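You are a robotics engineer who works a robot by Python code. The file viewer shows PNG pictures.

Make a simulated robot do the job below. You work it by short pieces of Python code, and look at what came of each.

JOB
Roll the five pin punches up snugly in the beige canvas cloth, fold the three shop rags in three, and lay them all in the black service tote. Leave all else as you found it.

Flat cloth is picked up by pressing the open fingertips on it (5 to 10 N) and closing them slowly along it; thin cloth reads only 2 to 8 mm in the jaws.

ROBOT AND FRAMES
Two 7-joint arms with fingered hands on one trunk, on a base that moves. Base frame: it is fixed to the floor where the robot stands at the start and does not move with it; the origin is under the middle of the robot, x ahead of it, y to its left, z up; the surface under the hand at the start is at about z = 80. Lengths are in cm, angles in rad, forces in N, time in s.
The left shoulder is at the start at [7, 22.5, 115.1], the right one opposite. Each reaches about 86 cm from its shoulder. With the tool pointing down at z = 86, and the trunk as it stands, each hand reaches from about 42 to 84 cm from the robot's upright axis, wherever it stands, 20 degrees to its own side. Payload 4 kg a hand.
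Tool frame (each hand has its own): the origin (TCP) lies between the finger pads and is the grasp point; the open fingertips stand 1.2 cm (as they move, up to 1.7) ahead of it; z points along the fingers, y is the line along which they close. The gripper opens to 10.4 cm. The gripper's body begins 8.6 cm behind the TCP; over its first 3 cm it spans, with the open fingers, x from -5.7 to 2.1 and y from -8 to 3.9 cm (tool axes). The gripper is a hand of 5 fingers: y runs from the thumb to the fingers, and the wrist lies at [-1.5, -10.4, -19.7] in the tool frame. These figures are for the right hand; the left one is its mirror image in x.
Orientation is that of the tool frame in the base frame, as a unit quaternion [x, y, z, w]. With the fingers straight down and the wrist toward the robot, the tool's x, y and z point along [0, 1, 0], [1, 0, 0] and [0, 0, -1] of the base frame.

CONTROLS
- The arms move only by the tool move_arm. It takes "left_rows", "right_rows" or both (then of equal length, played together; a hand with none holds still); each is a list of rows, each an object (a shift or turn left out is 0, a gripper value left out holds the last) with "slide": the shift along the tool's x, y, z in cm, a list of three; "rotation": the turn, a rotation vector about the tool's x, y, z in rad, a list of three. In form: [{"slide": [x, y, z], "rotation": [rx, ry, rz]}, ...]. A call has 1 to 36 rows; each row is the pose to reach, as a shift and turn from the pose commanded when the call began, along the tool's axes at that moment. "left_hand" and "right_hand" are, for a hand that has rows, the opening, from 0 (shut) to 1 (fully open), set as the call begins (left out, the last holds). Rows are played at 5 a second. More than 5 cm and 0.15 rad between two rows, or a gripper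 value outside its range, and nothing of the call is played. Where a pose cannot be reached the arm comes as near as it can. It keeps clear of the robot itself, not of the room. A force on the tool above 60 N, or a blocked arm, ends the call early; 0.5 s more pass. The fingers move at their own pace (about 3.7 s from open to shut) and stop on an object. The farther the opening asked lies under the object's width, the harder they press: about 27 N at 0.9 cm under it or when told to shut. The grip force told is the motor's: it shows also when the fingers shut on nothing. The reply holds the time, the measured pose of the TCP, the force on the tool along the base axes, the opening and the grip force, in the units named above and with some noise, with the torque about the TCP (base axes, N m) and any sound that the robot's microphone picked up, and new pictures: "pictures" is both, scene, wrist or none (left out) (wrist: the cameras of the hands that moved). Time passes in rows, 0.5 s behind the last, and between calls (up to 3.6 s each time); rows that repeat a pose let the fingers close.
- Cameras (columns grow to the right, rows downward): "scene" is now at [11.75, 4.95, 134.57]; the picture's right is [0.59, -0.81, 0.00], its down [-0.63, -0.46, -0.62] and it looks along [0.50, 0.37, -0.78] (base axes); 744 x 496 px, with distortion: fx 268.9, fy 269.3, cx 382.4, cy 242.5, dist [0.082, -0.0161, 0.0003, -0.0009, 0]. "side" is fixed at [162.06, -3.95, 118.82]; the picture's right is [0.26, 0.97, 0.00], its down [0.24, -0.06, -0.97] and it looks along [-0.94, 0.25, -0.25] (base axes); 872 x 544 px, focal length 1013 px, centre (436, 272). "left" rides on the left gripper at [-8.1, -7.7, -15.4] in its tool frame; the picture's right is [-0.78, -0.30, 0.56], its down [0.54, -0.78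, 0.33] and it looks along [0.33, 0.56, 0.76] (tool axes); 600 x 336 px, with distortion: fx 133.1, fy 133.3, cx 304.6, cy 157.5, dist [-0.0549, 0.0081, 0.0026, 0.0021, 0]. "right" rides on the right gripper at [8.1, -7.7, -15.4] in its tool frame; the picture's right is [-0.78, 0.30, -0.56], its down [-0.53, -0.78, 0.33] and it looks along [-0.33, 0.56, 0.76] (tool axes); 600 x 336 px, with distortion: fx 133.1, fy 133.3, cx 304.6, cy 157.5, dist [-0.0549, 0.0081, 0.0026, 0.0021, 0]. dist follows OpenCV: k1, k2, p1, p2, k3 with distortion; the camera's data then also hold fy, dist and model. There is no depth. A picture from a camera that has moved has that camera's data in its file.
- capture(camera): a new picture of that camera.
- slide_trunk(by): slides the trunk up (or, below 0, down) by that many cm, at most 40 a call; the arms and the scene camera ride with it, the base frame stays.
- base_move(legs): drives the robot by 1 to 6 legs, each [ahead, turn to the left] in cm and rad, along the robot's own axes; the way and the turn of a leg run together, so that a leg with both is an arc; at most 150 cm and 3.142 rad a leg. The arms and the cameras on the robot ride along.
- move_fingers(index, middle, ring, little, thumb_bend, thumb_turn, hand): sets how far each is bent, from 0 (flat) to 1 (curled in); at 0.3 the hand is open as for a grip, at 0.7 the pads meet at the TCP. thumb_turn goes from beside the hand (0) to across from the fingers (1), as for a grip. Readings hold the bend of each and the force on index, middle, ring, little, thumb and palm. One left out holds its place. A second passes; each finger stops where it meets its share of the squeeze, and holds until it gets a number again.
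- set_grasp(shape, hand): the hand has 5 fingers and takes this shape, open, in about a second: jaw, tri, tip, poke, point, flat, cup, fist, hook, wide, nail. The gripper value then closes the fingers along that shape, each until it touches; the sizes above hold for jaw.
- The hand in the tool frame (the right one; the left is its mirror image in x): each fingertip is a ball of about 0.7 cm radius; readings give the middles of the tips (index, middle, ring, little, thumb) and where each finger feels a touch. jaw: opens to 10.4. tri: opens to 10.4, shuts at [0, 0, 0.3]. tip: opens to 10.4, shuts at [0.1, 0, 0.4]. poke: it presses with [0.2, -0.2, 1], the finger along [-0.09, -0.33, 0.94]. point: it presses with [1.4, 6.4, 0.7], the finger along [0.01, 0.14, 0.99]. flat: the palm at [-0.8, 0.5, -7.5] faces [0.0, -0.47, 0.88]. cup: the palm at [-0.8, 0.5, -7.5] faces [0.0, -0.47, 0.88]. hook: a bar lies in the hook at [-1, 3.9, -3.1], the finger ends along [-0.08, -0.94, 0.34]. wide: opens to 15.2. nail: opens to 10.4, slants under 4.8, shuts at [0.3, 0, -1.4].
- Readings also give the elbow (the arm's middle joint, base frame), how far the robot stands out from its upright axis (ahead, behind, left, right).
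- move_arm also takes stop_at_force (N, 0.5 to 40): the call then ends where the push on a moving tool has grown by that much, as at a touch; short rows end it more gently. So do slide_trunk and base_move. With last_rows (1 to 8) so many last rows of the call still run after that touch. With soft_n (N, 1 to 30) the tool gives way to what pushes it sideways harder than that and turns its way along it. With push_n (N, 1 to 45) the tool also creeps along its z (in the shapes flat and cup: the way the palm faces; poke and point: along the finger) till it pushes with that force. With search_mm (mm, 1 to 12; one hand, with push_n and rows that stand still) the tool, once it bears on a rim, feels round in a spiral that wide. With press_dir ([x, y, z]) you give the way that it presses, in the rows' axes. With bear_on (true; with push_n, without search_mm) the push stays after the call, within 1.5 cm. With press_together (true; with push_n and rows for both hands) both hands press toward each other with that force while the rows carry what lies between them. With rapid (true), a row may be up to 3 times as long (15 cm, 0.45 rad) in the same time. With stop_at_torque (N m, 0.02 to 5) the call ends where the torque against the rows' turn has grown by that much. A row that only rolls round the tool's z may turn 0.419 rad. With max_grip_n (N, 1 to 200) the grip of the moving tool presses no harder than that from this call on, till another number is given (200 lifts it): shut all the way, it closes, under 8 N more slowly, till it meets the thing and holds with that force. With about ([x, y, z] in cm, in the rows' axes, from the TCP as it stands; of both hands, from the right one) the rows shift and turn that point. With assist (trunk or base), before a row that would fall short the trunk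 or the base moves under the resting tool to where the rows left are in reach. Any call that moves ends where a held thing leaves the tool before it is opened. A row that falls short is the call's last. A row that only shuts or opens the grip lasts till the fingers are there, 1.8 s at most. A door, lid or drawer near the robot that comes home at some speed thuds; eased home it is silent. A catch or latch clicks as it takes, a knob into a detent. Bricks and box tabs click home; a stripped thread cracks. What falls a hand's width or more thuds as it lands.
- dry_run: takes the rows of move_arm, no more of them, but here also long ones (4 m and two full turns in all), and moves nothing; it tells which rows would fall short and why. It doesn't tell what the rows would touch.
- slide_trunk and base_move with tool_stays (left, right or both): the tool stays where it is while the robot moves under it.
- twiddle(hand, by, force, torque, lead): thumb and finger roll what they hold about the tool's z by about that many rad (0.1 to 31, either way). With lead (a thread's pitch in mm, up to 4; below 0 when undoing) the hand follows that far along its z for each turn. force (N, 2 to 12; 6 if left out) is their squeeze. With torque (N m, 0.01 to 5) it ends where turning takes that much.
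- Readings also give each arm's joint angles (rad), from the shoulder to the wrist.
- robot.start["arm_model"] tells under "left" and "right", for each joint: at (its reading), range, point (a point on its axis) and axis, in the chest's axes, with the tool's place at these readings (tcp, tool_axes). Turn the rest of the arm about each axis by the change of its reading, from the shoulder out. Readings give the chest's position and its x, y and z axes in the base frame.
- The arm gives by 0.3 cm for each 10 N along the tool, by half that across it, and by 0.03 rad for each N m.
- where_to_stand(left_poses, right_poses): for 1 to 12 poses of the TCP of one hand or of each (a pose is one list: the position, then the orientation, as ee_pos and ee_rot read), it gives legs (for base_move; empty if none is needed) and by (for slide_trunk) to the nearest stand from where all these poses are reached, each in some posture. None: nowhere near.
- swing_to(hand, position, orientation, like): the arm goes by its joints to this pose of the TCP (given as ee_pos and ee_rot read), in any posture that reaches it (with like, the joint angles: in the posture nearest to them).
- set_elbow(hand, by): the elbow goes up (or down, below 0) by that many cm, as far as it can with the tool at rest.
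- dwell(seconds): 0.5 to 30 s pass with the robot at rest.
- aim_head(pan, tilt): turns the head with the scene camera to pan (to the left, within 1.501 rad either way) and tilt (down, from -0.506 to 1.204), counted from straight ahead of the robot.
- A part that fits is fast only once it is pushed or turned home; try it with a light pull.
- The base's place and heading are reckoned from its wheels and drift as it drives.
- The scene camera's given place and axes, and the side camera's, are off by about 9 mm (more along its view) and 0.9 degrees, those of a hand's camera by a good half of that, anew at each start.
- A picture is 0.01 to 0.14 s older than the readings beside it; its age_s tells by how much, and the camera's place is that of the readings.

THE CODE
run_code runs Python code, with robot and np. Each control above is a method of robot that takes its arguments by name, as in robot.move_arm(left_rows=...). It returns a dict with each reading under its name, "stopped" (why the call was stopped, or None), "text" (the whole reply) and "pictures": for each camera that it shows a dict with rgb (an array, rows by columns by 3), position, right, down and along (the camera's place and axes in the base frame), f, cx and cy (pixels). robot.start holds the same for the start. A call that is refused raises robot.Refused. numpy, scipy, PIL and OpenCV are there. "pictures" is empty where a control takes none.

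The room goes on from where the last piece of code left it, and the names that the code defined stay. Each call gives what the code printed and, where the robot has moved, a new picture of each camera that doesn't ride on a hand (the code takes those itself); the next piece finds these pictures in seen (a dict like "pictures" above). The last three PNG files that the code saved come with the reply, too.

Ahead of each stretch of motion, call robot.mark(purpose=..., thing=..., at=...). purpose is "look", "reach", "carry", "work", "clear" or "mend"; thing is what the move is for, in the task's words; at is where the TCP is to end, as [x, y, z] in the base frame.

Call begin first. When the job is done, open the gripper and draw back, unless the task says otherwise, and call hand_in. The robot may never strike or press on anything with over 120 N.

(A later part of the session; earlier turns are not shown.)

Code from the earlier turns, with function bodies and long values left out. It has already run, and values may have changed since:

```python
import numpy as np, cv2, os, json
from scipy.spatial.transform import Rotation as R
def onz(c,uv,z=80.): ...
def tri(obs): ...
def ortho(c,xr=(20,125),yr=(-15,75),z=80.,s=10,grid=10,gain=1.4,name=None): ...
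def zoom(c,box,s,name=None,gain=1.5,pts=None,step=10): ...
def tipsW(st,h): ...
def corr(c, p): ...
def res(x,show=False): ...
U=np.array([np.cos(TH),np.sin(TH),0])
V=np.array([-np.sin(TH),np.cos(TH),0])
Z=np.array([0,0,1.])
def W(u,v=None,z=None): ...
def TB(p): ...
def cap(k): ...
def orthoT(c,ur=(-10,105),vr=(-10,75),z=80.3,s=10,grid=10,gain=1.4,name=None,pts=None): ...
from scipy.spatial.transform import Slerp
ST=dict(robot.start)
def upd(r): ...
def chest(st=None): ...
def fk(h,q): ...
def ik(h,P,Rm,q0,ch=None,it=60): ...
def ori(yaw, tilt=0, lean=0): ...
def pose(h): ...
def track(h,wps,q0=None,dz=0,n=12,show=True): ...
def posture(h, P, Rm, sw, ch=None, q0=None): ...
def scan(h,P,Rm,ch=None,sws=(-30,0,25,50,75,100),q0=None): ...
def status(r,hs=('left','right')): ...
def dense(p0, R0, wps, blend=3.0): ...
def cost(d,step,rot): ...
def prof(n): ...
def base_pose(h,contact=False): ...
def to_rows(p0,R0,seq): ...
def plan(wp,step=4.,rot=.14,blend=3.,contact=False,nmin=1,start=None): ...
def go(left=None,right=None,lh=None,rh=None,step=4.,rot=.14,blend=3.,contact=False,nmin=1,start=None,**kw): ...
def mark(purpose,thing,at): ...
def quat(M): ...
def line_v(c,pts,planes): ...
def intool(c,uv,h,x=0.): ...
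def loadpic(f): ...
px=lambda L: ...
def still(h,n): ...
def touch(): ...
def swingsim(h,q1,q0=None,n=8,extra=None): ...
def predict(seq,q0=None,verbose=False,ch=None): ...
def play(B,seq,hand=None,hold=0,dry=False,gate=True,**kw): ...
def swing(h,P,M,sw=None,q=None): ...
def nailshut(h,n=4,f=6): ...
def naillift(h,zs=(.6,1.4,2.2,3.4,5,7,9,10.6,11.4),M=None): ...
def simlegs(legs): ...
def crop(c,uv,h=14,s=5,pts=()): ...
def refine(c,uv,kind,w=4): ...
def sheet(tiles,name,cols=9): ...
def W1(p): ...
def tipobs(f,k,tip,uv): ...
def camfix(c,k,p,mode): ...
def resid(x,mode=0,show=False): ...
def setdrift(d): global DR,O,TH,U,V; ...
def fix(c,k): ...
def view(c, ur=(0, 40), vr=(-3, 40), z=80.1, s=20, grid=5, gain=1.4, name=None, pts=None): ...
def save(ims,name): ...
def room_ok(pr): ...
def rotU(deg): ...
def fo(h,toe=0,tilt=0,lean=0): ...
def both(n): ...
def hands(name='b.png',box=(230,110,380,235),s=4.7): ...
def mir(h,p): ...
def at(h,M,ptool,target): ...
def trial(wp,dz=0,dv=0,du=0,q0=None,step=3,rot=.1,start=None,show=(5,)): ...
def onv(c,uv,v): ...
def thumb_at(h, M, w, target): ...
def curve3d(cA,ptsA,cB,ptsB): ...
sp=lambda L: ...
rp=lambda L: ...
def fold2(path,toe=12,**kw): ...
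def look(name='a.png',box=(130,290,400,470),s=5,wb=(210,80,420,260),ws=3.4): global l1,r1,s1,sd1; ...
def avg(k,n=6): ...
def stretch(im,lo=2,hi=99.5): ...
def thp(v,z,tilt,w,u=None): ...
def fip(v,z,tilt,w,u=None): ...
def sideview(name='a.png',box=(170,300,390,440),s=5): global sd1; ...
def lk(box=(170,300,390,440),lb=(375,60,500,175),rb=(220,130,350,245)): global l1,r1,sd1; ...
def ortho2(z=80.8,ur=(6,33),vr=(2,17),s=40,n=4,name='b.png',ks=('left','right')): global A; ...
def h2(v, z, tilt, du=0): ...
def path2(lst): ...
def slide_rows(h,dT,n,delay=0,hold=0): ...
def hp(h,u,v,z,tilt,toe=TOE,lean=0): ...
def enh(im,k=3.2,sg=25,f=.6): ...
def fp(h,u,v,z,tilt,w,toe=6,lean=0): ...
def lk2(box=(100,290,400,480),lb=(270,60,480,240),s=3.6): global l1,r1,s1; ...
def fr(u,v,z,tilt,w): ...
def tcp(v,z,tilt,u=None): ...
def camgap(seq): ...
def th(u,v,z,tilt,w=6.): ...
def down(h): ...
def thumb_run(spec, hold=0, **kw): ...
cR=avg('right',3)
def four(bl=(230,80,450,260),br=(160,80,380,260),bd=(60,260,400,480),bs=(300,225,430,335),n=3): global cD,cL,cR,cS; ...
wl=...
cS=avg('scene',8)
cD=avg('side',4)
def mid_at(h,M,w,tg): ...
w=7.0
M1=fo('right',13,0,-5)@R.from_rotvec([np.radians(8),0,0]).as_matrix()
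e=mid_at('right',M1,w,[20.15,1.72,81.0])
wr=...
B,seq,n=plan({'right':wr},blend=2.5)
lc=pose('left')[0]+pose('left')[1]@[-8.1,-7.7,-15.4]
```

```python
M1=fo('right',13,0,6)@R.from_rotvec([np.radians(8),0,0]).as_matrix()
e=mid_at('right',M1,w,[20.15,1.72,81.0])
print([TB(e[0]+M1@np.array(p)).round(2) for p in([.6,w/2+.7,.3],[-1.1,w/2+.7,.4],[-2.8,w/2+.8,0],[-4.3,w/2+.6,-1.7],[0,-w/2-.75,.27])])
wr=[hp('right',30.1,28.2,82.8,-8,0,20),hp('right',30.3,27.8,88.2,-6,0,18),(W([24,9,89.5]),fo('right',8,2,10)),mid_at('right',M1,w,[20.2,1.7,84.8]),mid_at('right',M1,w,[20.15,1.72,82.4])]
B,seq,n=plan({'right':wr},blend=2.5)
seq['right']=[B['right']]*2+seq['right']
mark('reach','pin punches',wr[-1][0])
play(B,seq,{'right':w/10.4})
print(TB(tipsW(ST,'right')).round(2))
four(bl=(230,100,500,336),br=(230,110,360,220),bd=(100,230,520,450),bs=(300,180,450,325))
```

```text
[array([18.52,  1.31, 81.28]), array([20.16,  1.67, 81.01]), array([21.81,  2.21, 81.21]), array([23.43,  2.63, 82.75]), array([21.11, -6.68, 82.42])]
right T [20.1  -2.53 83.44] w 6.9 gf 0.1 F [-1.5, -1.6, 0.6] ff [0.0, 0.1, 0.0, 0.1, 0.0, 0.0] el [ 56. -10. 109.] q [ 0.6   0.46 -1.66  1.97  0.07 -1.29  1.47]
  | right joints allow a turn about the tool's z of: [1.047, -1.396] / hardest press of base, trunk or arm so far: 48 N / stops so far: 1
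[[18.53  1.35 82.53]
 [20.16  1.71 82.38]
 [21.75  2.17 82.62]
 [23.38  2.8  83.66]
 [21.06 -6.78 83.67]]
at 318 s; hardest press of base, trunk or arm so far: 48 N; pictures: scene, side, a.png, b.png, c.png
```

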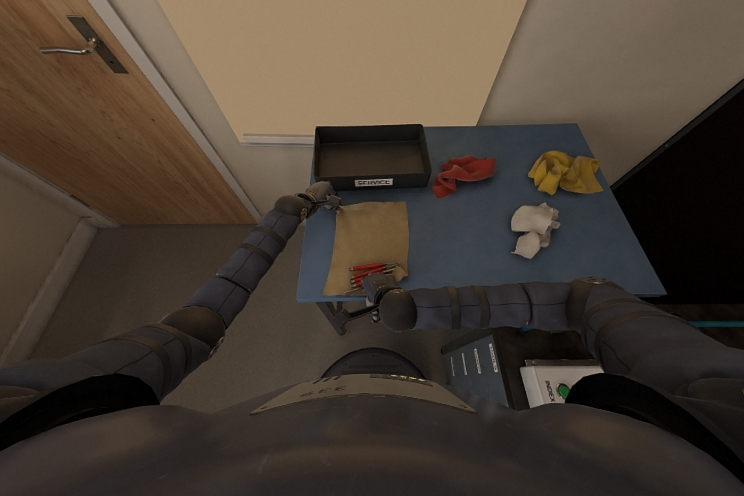

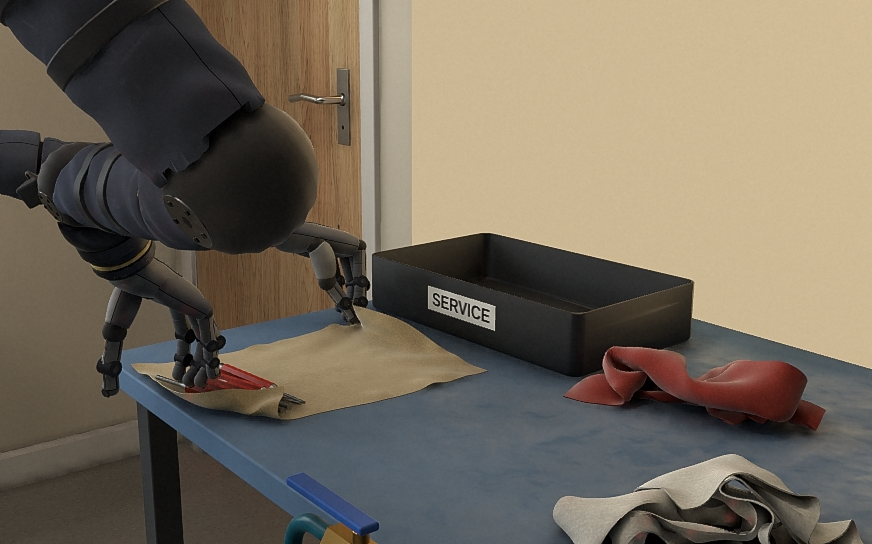

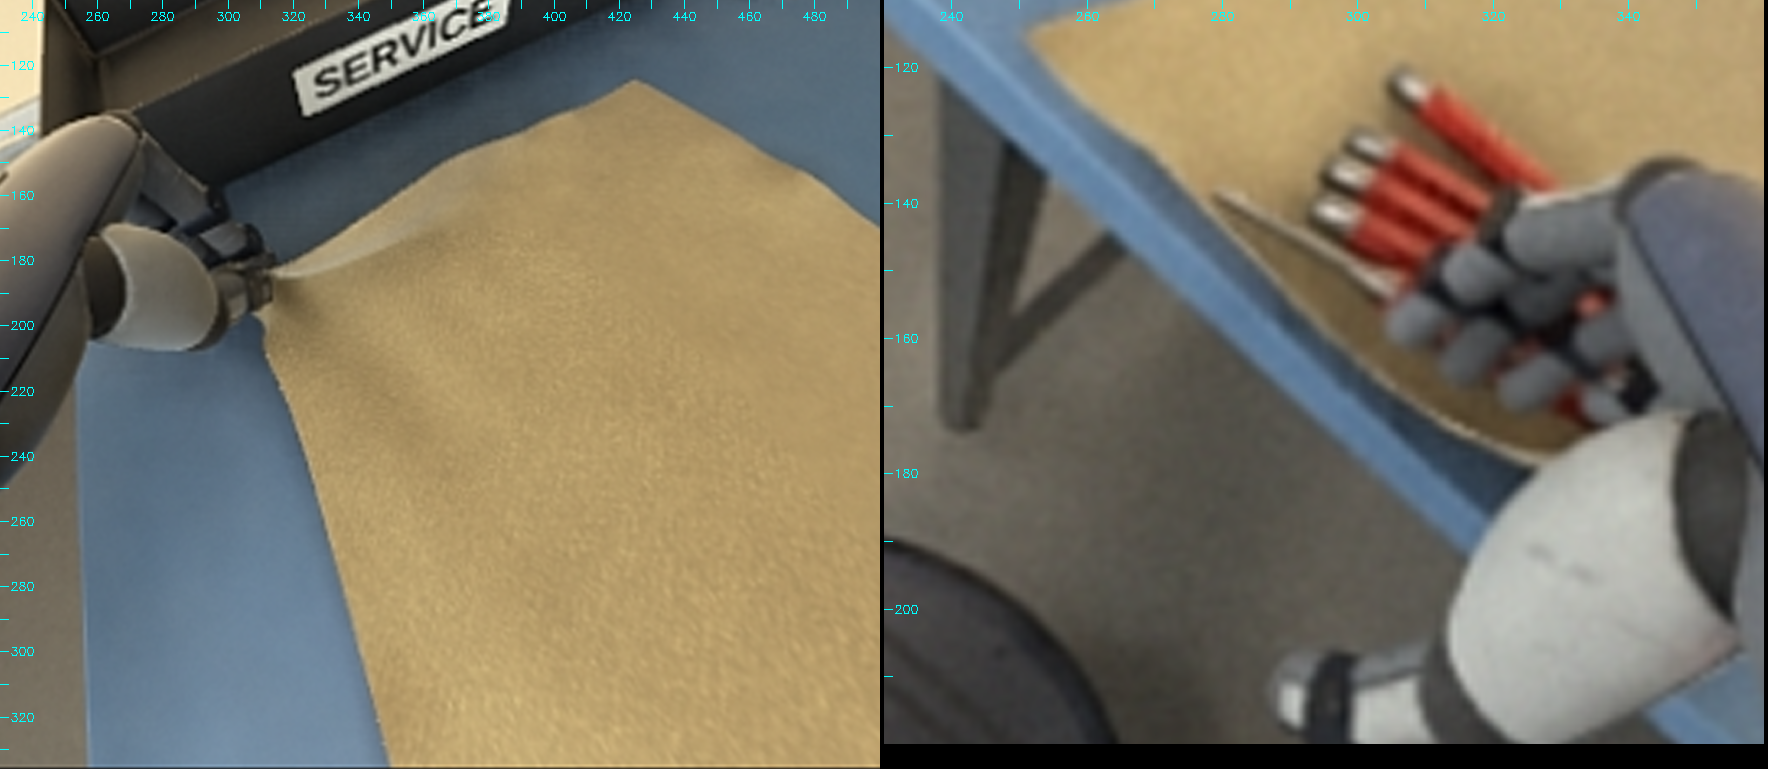

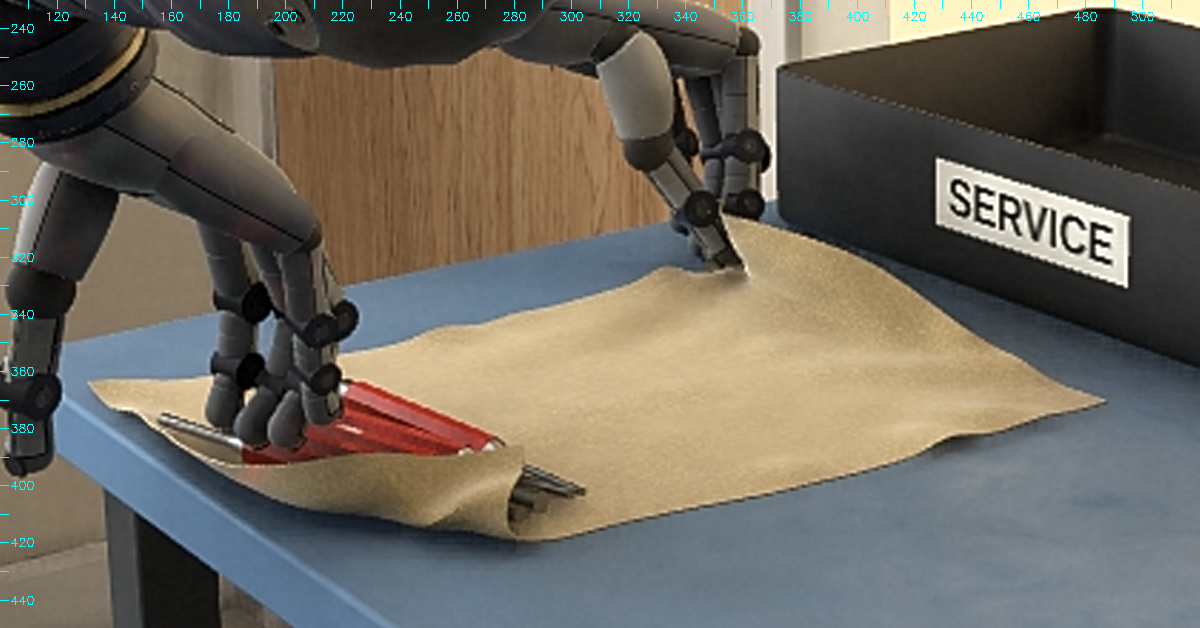

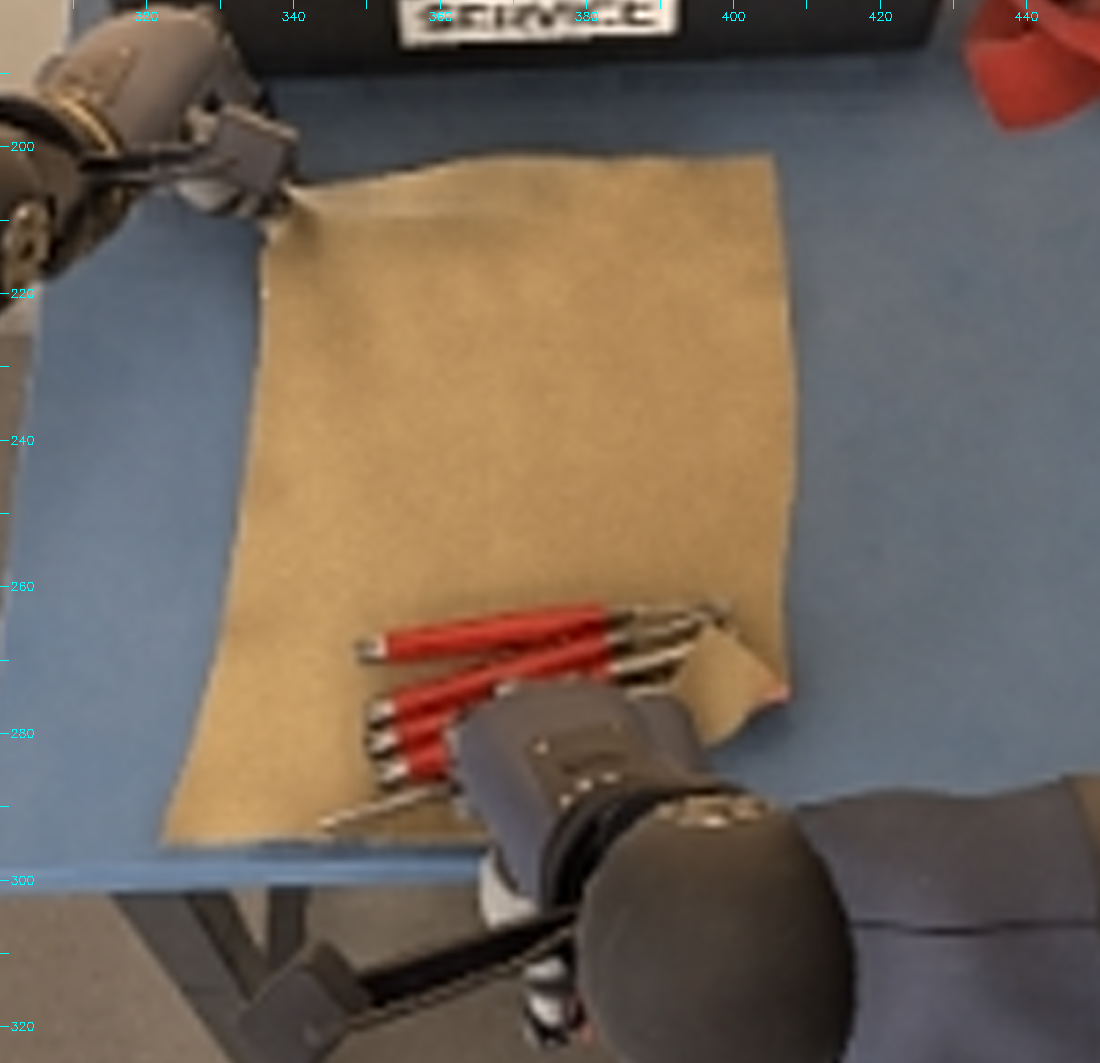

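```python
print('FR',TB(tri([(cS,(405.5,201.3)),(cD,(487,370))])[0]).round(2))
def Mp(toe): return fo('right',toe,0,6)@R.from_rotvec([np.radians(8),0,0]).as_matrix()
wr=[mid_at('right',Mp(13),w,[20.15,1.72,81.02]),mid_at('right',Mp(11),w,[19.9,3.6,81.02]),mid_at('right',Mp(2),w,[19.6,8,81.02]),mid_at('right',Mp(-4),w,[19.5,11,81.02])]
mark('work','pin punches',mid_at('right',Mp(-4),w,[19.5,14,81.02])[0])
go(right=wr,blend=.4,step=1.0,rot=.05)
print(TB(tipsW(ST,'right')).round(2))
four(bl=(300,180,560,336),br=(230,90,390,220),bd=(100,280,520,450),bs=(300,180,450,325))
```

```text
FR [31.67 31.81 80.25]
right T [18.14  6.88 82.2 ] w 6.96 gf 0.1 F [0.3, -4.2, 4.0] ff [0.0, 3.2, 0.4, 0.0, 0.0, 0.1] el [ 51.  -8. 108.] q [ 0.64  0.3  -1.51  1.68  0.16 -1.31  1.57]
  | right joints allow a turn about the tool's z of: [1.745, -1.396] / hardest press of base, trunk or arm so far: 48 N / stops so far: 1
[[17.75 11.05 81.28]
 [19.41 11.03 81.04]
 [21.17 10.93 81.26]
 [22.81 11.05 82.37]
 [17.84  2.55 82.45]]
at 321 s; hardest press of base, trunk or arm so far: 48 N; pictures: scene, side, a.png, b.png, c.png
```

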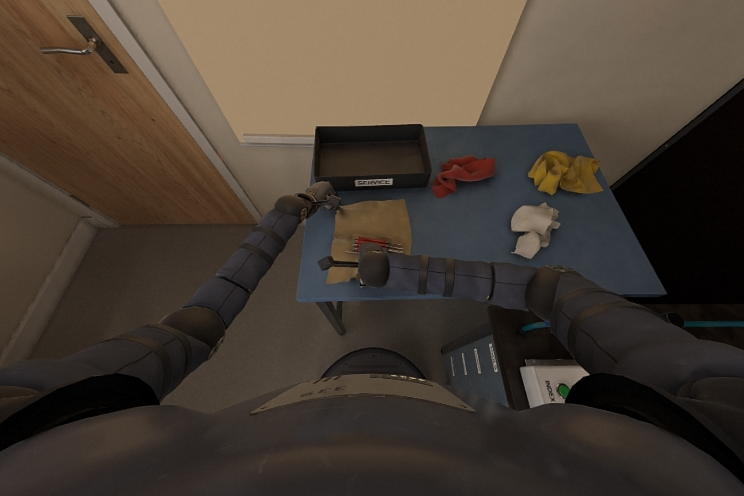

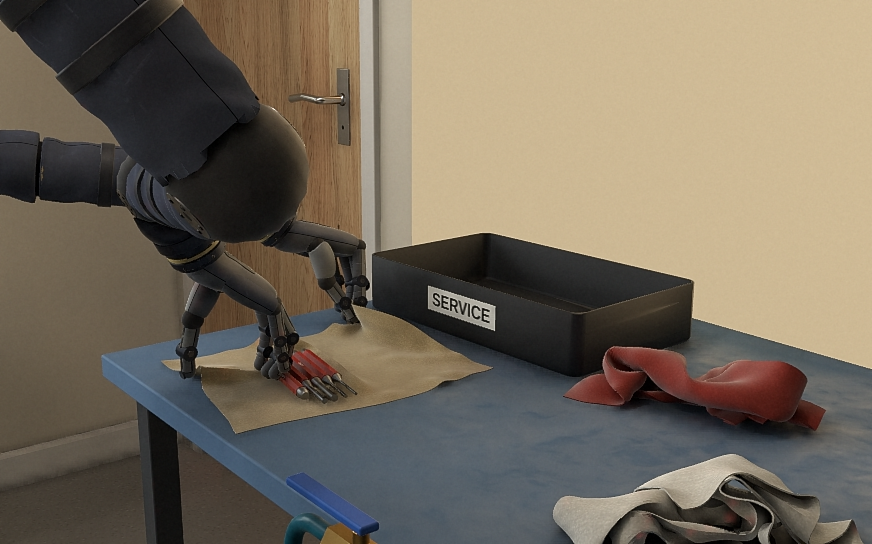

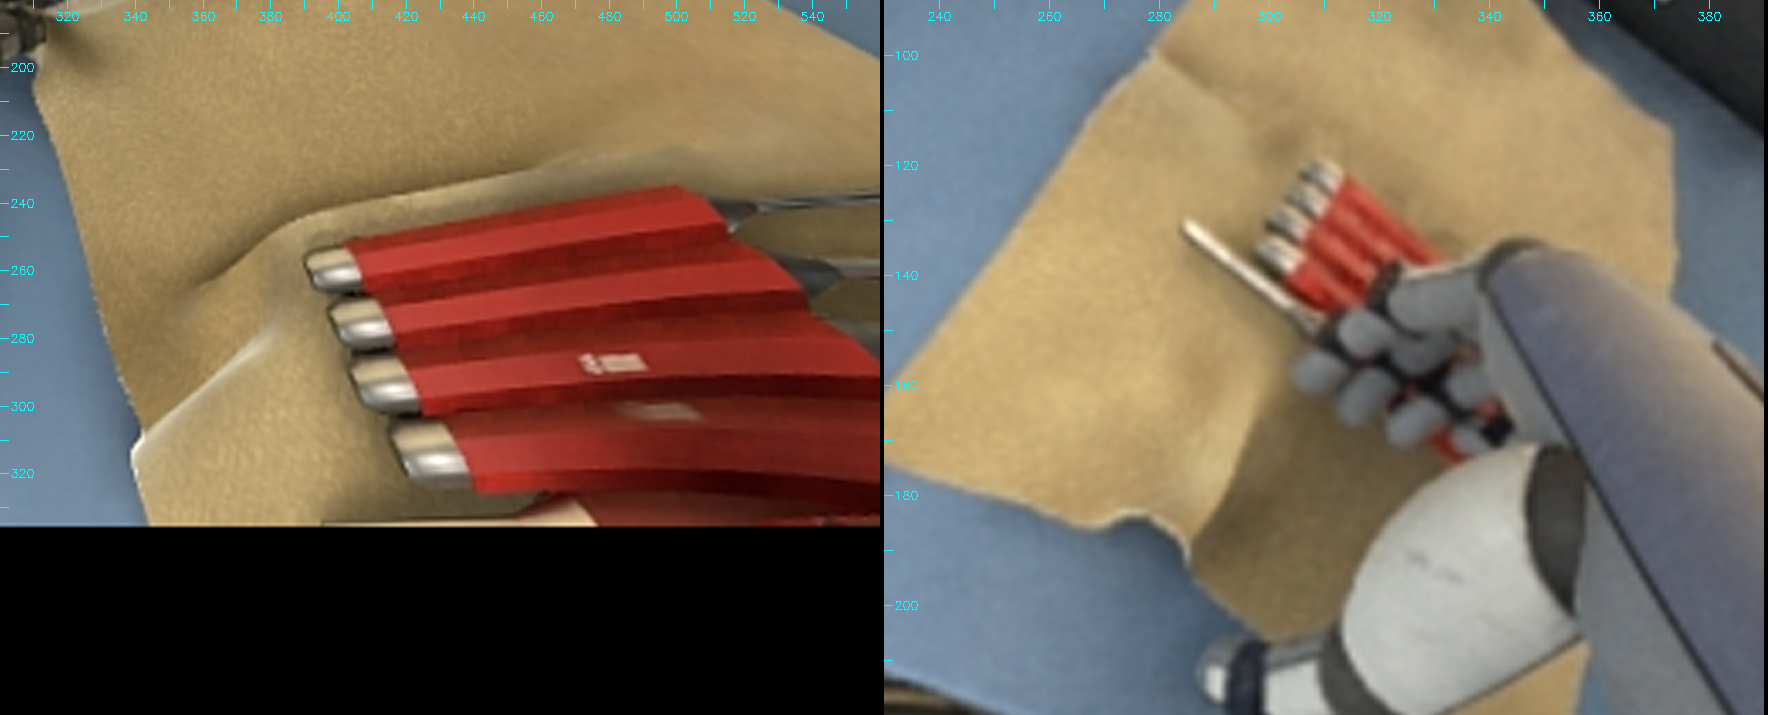

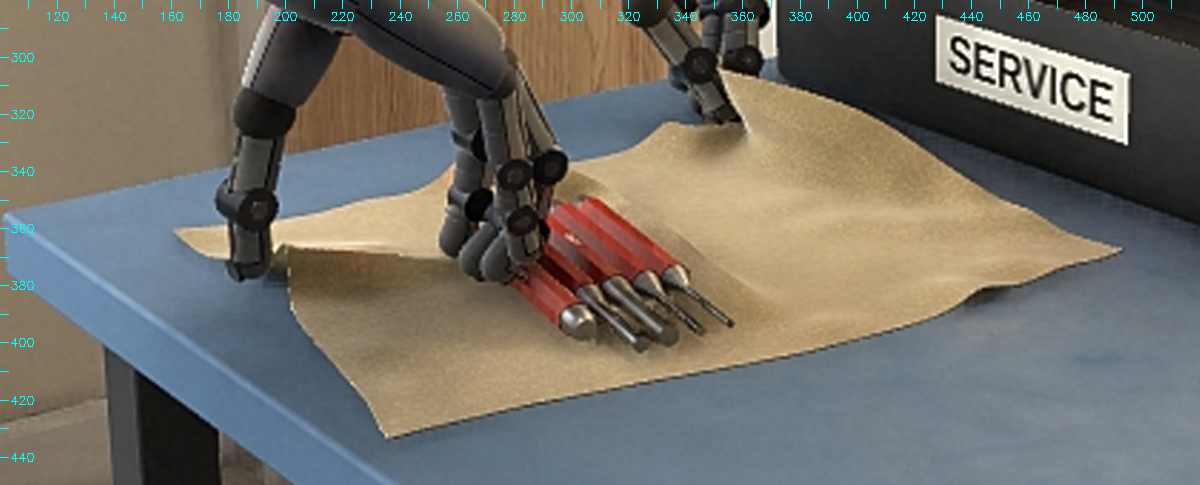

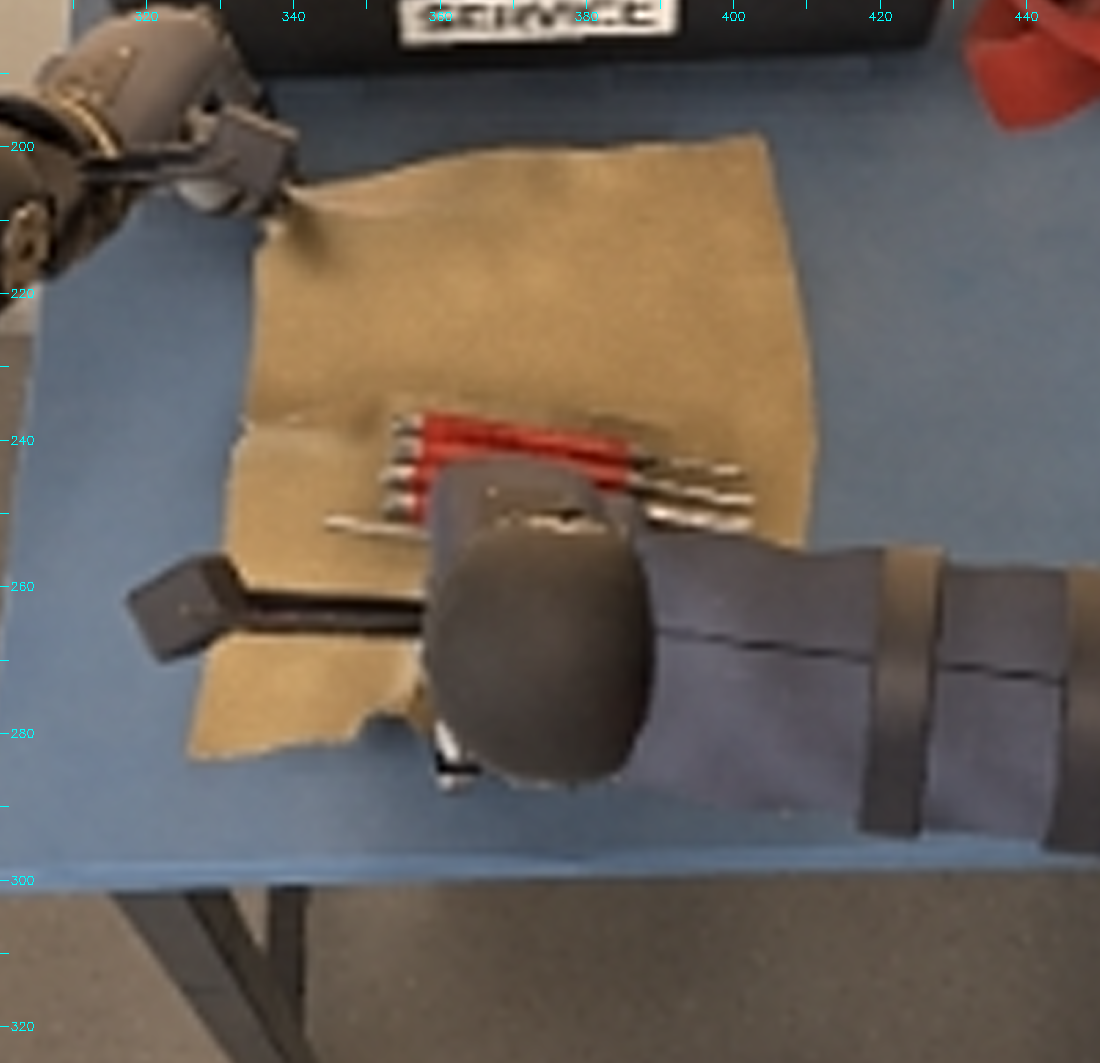

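```python
view(cS,(2,38),(-3,35),80.5,28,5,1.7,'a.png')
print('NR',TB(onz(cD,[(235.5,433)],80.15))[0].round(2),'NL',TB(tri([(cS,(325.6,283.3)),(cD,(161,360.5))])[0]).round(2),'FR',TB(tri([(cS,(404,198.5)),(cD,(493,367.5))])[0]).round(2))
print('tips',TB(onz(cD,[(302.5,394),(324.5,400.5),(334.5,398.5),(345,395.5),(356,393.5)],80.7)).round(2))
print('heads R',TB(onz(cR,[(284.7,131),(298.5,134.3),(300.5,128),(304.5,123.5),(307.5,120)],80.7)).round(2))
print('near edge R',TB(onz(cR,[(230,174),(250,179.5),(266,186),(300,206)],80.2)).round(2))
print('right side',TB(onz(cD,[(260,427),(300,418.5),(350,407),(400,396),(430,388)],80.15)).round(2))
print(ST['right_wrist_force'], np.array(ST['right_wrist_force'])@np.array([U,V,Z]).T)
```

```text
NR [30.21  1.56 80.15] NL [ 7.57  4.04 80.56] FR [31.27 33.03 80.15]
tips [[26.59 11.06 80.7 ]
 [29.5  11.88 80.7 ]
 [29.65 12.98 80.7 ]
 [29.6  14.27 80.7 ]
 [29.82 15.48 80.7 ]]
heads R [[12.76 13.61 80.7 ]
 [15.08 14.39 80.7 ]
 [14.96 15.73 80.7 ]
 [15.3  17.03 80.7 ]
 [15.56 18.08 80.7 ]]
near edge R [[ 8.88  4.12 80.2 ]
 [11.47  4.49 80.2 ]
 [13.81  4.54 80.2 ]
 [19.66  3.79 80.2 ]]
right side [[30.36  4.08 80.15]
 [30.88  8.19 80.15]
 [31.38 13.7  80.15]
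 [32.02 19.47 80.15]
 [32.09 23.35 80.15]]
[0.3, -4.2, 4.0] [-1.352 -3.988  4.   ]
at 321 s; hardest press of base, trunk or arm so far: 48 N; pictures: a.png
```

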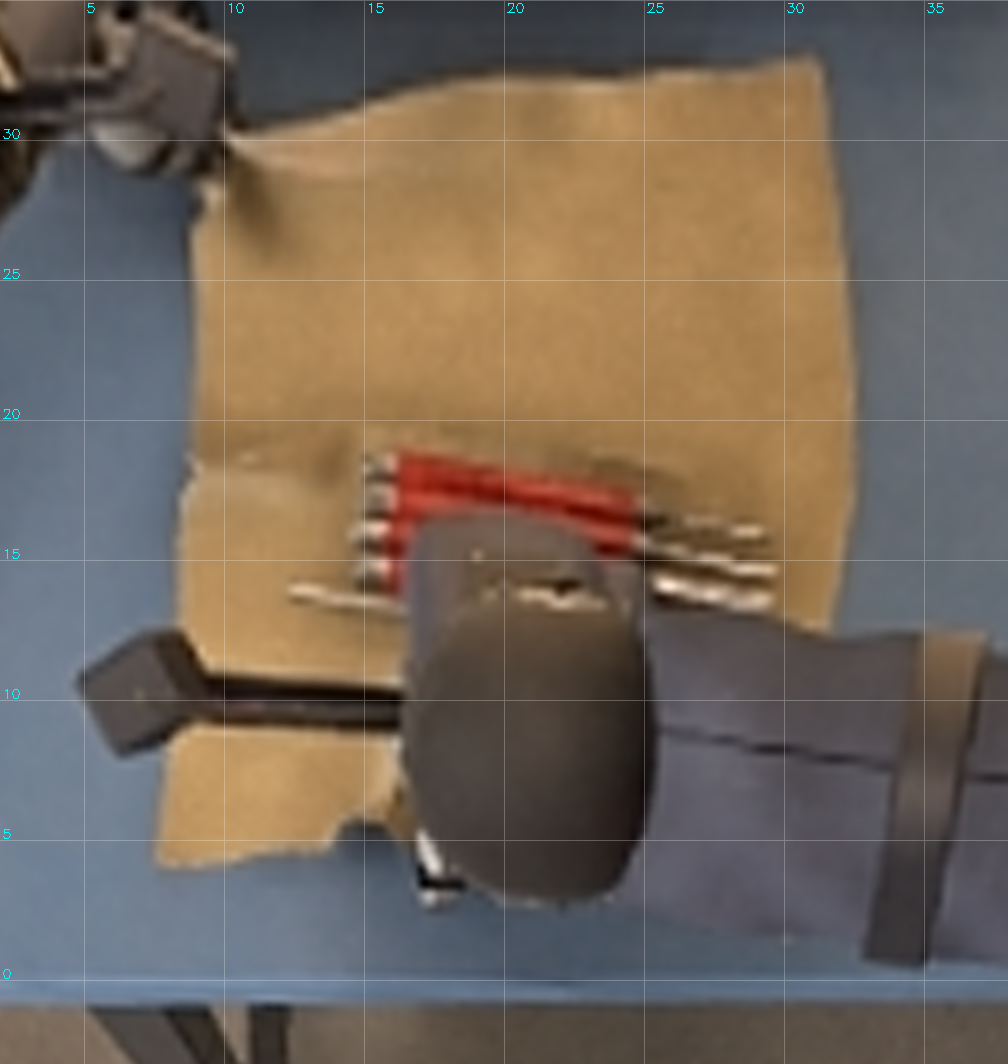

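```python
def Mq(toe,tilt,lean=6): return fo('right',toe,0,lean)@R.from_rotvec([np.radians(tilt),0,0]).as_matrix()
def finger_run(h,M,w1,path,other=None,hold=0,ptool=None,tilt_late=0,**kw):
    # middle fingertip follows the timed path [(t,u,v,z)] while the jaw goes to w1; other: waypoints of the other hand
    w0=ST[h+'_gripper_width']; T=max(path[-1][0],abs(w0-w1)/2.8); n=int(np.ceil(T/.2-1e-6)); B={h:base_pose(h,kw.pop('contact',False))}
    pt=ptool or (lambda w:[-1.1,w/2+.75,.4])
    P=np.array([[0,*TB(B[h][0]+B[h][1]@mir(h,pt(w0)))]]+[list(p) for p in path]); sl=Slerp([0,1],R.from_matrix([B[h][1],M])); seq={h:[]}
    for i in range(1,n+1):
        t=i*.2; w=w0+np.sign(w1-w0)*min(abs(w1-w0),2.8*t); f=np.clip((t/P[-1,0]-tilt_late)/(1-tilt_late),0,1)
        seq[h].append(at(h,sl(f).as_matrix(),pt(w),[np.interp(t,P[:,0],P[:,k]) for k in(1,2,3)]))
    if other:
        o='left' if h=='right' else 'right'; B2,s2,n2=plan({o:other},nmin=n); assert n2==n,(n,n2); B[o]=B2[o]; seq[o]=s2[o]
    return play(B,seq,{h:w1/10.4},hold,**kw)
mark('reach','beige canvas cloth',W([20,9,81.8]))
finger_run('right',Mq(-5,-14),1.5,[(.4,19.7,10.5,81.5),(1.2,21.0,10.2,81.9),(2.0,21.1,10.3,81.55)],other=[hp('left',9.8,24.5,84.5,-8,0,20)],tilt_late=.3)
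print(TB(tipsW(ST,'right')).round(2))
four(bl=(300,160,560,336),br=(230,100,390,230),bd=(100,280,520,450),bs=(300,180,450,325))
```

```text
right T [19.88  8.81 81.62] w 1.51 gf 0.0 F [-0.7, -1.1, 2.2] ff [0.1, 0.0, 0.0, 0.1, 0.0, 0.0] el [ 51. -11. 107.] q [ 0.55  0.32 -1.62  1.65 -0.37 -1.34  1.82]
left T [ 9.84 24.48 84.49] w 0.0 gf 21.8 F [-1.0, -1.0, 0.6] ff [0.0, 0.1, 0.0, 0.0, 0.0, 0.0] el [-10. -17. 103.] q [ 0.21  0.27 -0.44  1.48  0.27 -0.71  0.54]
  | left joints allow a turn about the tool's z of: [0.524, -0.698] / right joints allow a turn about the tool's z of: [1.396, -4.363] / hardest press of base, trunk or arm so far: 48 N / stops so far: 1
[[19.41 10.41 81.6 ]
 [21.08 10.29 81.56]
 [22.79 10.03 81.65]
 [24.44  9.79 82.68]
 [19.71  7.37 80.89]]
at 323 s; hardest press of base, trunk or arm so far: 48 N; pictures: scene, side, a.png, b.png, c.png
```

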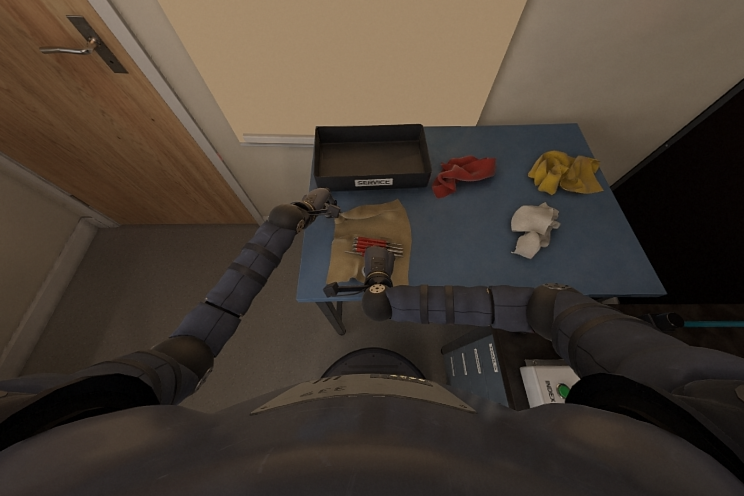

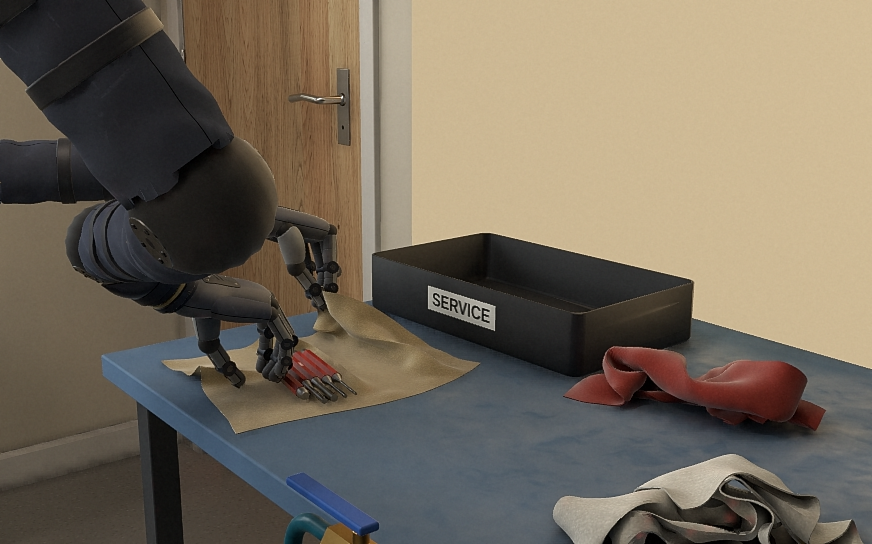

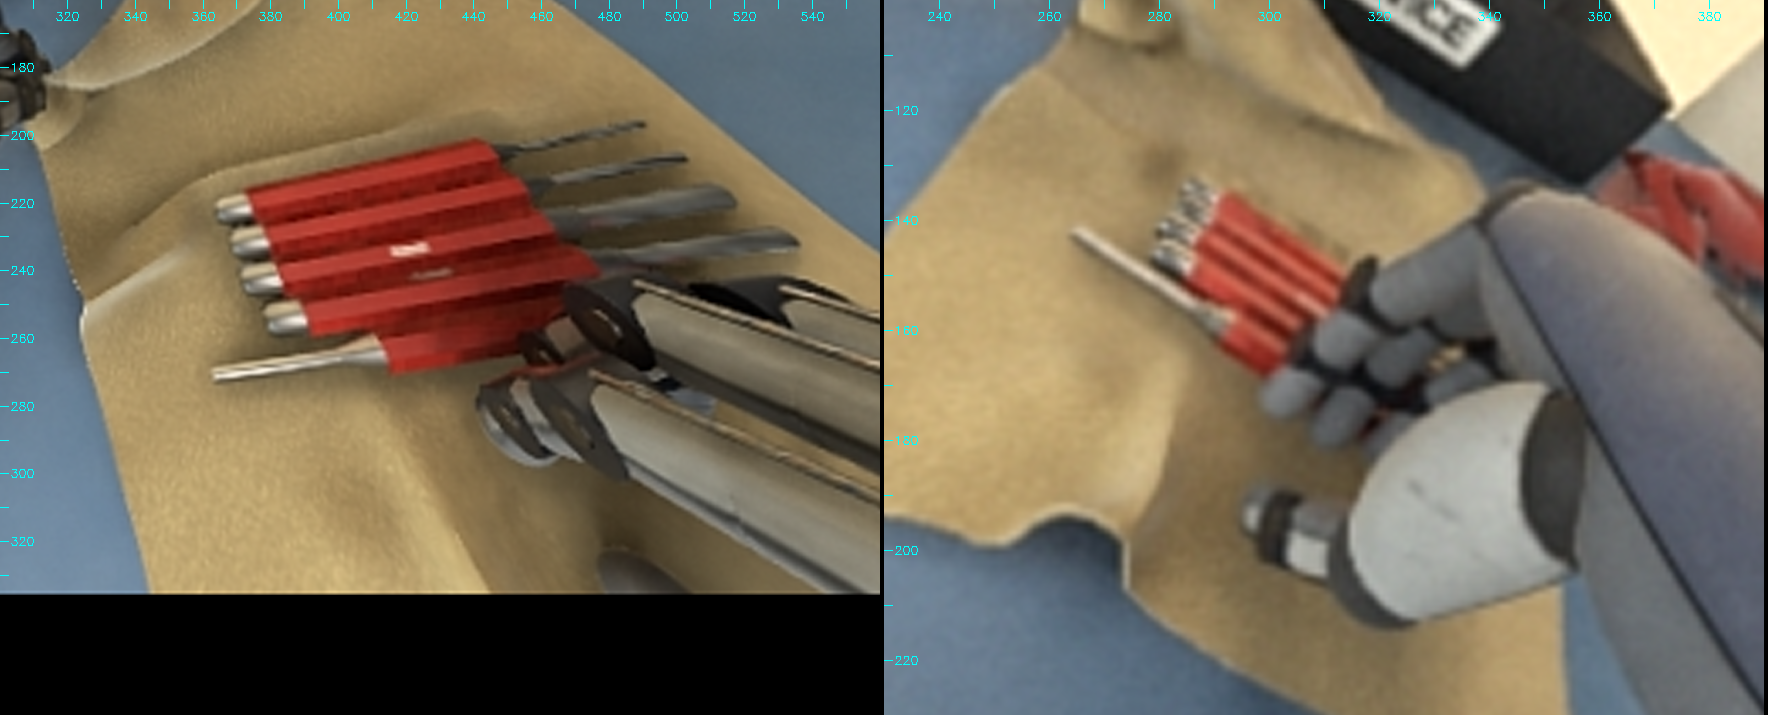

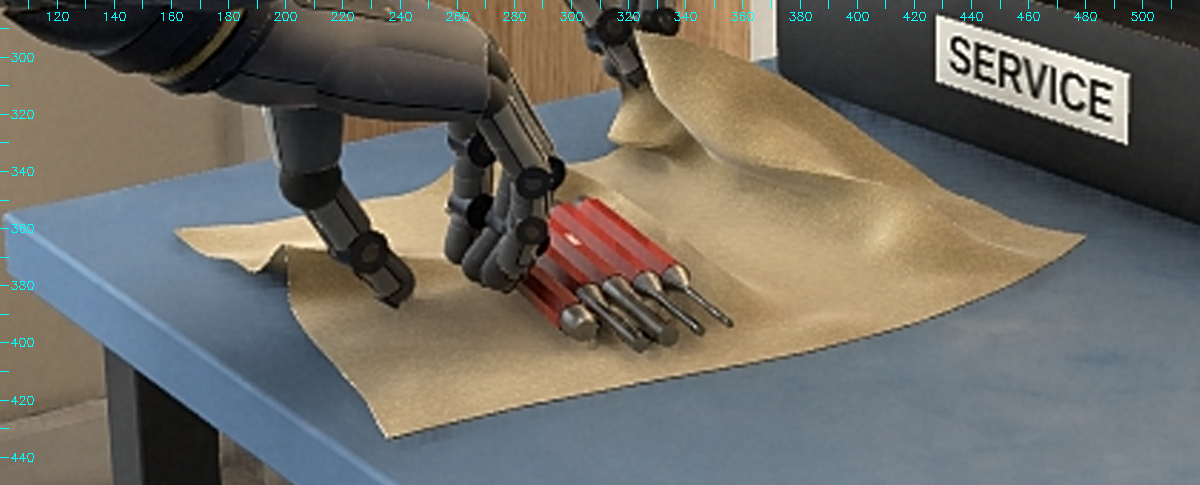

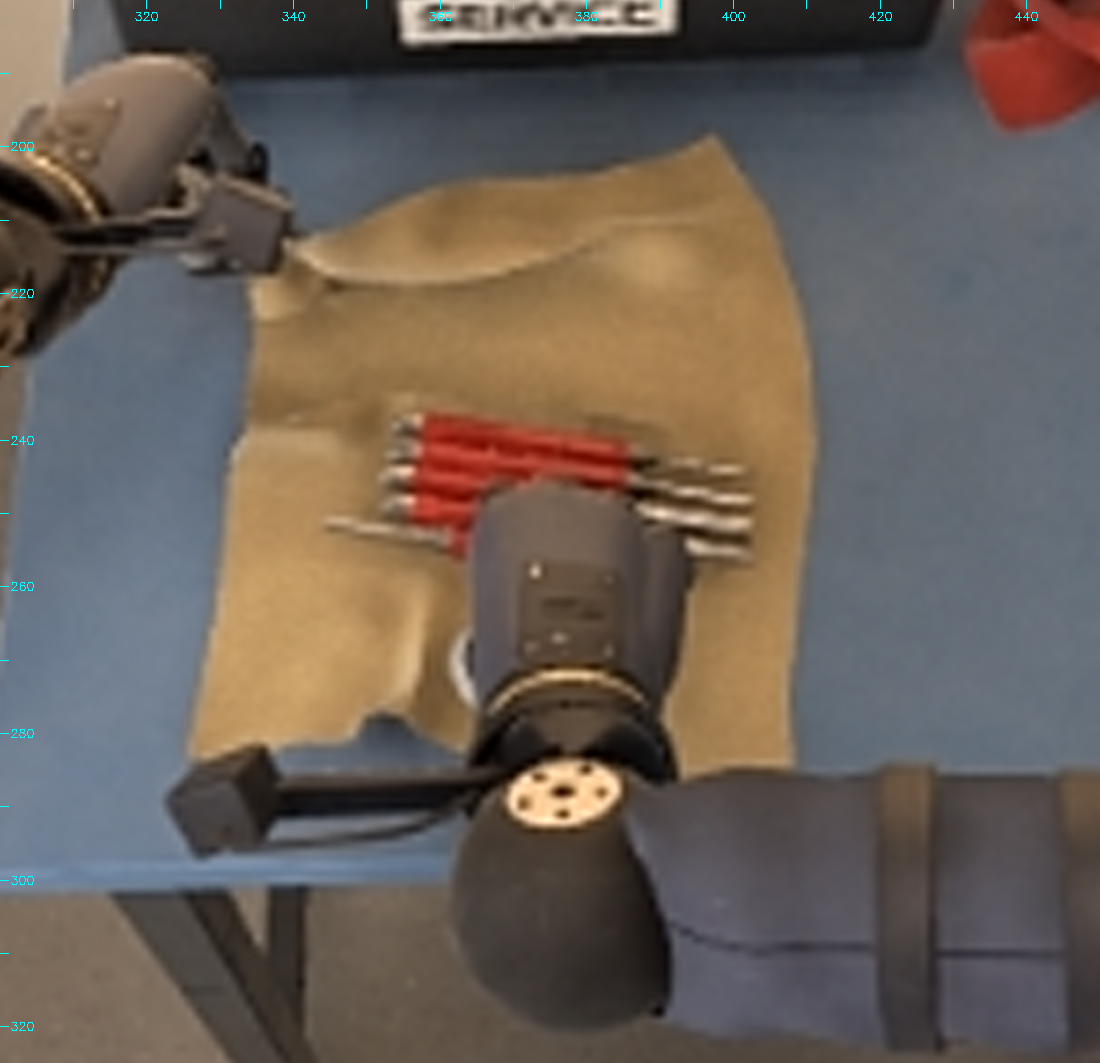

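```python
mark('work','beige canvas cloth',W([20.3,5.8,81.3]))
r=robot.move_arm(**still('right',4),push_n=6,press_dir=down('right'),bear_on=True); status(r,('right',))
t0=TB(tipsW(ST,'right')); print(t0.round(2))
B={'right':base_pose('right',True)}; w0=ST['right_gripper_width']; w1=8.5; n=13; seq={'right':[]}
th0=TB(B['right'][0]+B['right'][1]@[0,-(w0/2+.75),.27]); print(th0)
for i in range(1,n+1):
    wi=min(w1,w0+2.8*.2*i); f=(wi-w0)/(w1-w0); M=Mq(-5+6*f,-np.degrees(np.arcsin(.70/(wi+1.5))))
    seq['right'].append(thumb_at('right',M,wi,[th0[0]+.5*f,th0[1]-6.55*f,th0[2]]))
print([TB(p+M@[-1.1,w1/2+.75,.4]).round(2) for p,M in seq['right'][-1:]])
play(B,seq,{'right':w1/10.4},push_n=7,press_dir=down('right'))
print(TB(tipsW(ST,'right')).round(2))
four(bl=(300,160,560,336),br=(230,100,390,260),bd=(80,280,520,470),bs=(300,180,450,325))
```

```text
right T [19.85  8.78 81.52] w 1.25 gf 0.0 F [-0.3, -1.5, 6.9] ff [0.0, 0.0, 0.0, 0.1, 0.0, 0.0] el [ 51. -11. 107.] q [ 0.54  0.32 -1.62  1.65 -0.37 -1.34  1.82]
  | right joints allow a turn about the tool's z of: [1.222, -4.363] / hardest press of base, trunk or arm so far: 48 N / stops so far: 1
[[19.39 10.38 81.5 ]
 [21.06 10.26 81.45]
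 [22.76 10.   81.54]
 [24.42  9.76 82.57]
 [19.7   7.54 80.91]]
[19.686  7.563 80.73 ]
[array([21.17, 11.02, 81.18])]
right T [20.22  6.23 81.49] w 8.47 gf 0.1 F [-1.7, 1.2, 3.9] ff [0.5, 2.7, 0.0, 0.1, 0.0, 0.0] el [ 54. -10. 108.] q [ 0.57  0.39 -1.6   1.75 -0.17 -1.26  1.67]
  | right joints allow a turn about the tool's z of: [1.571, -6.109] / hardest press of base, trunk or arm so far: 48 N / stops so far: 1
[[19.51 11.16 81.51]
 [21.25 11.16 81.47]
 [22.81 11.23 81.51]
 [24.63 10.77 82.79]
 [20.3   1.06 80.82]]
at 328 s; hardest press of base, trunk or arm so far: 48 N; pictures: scene, side, a.png, b.png, c.png
```

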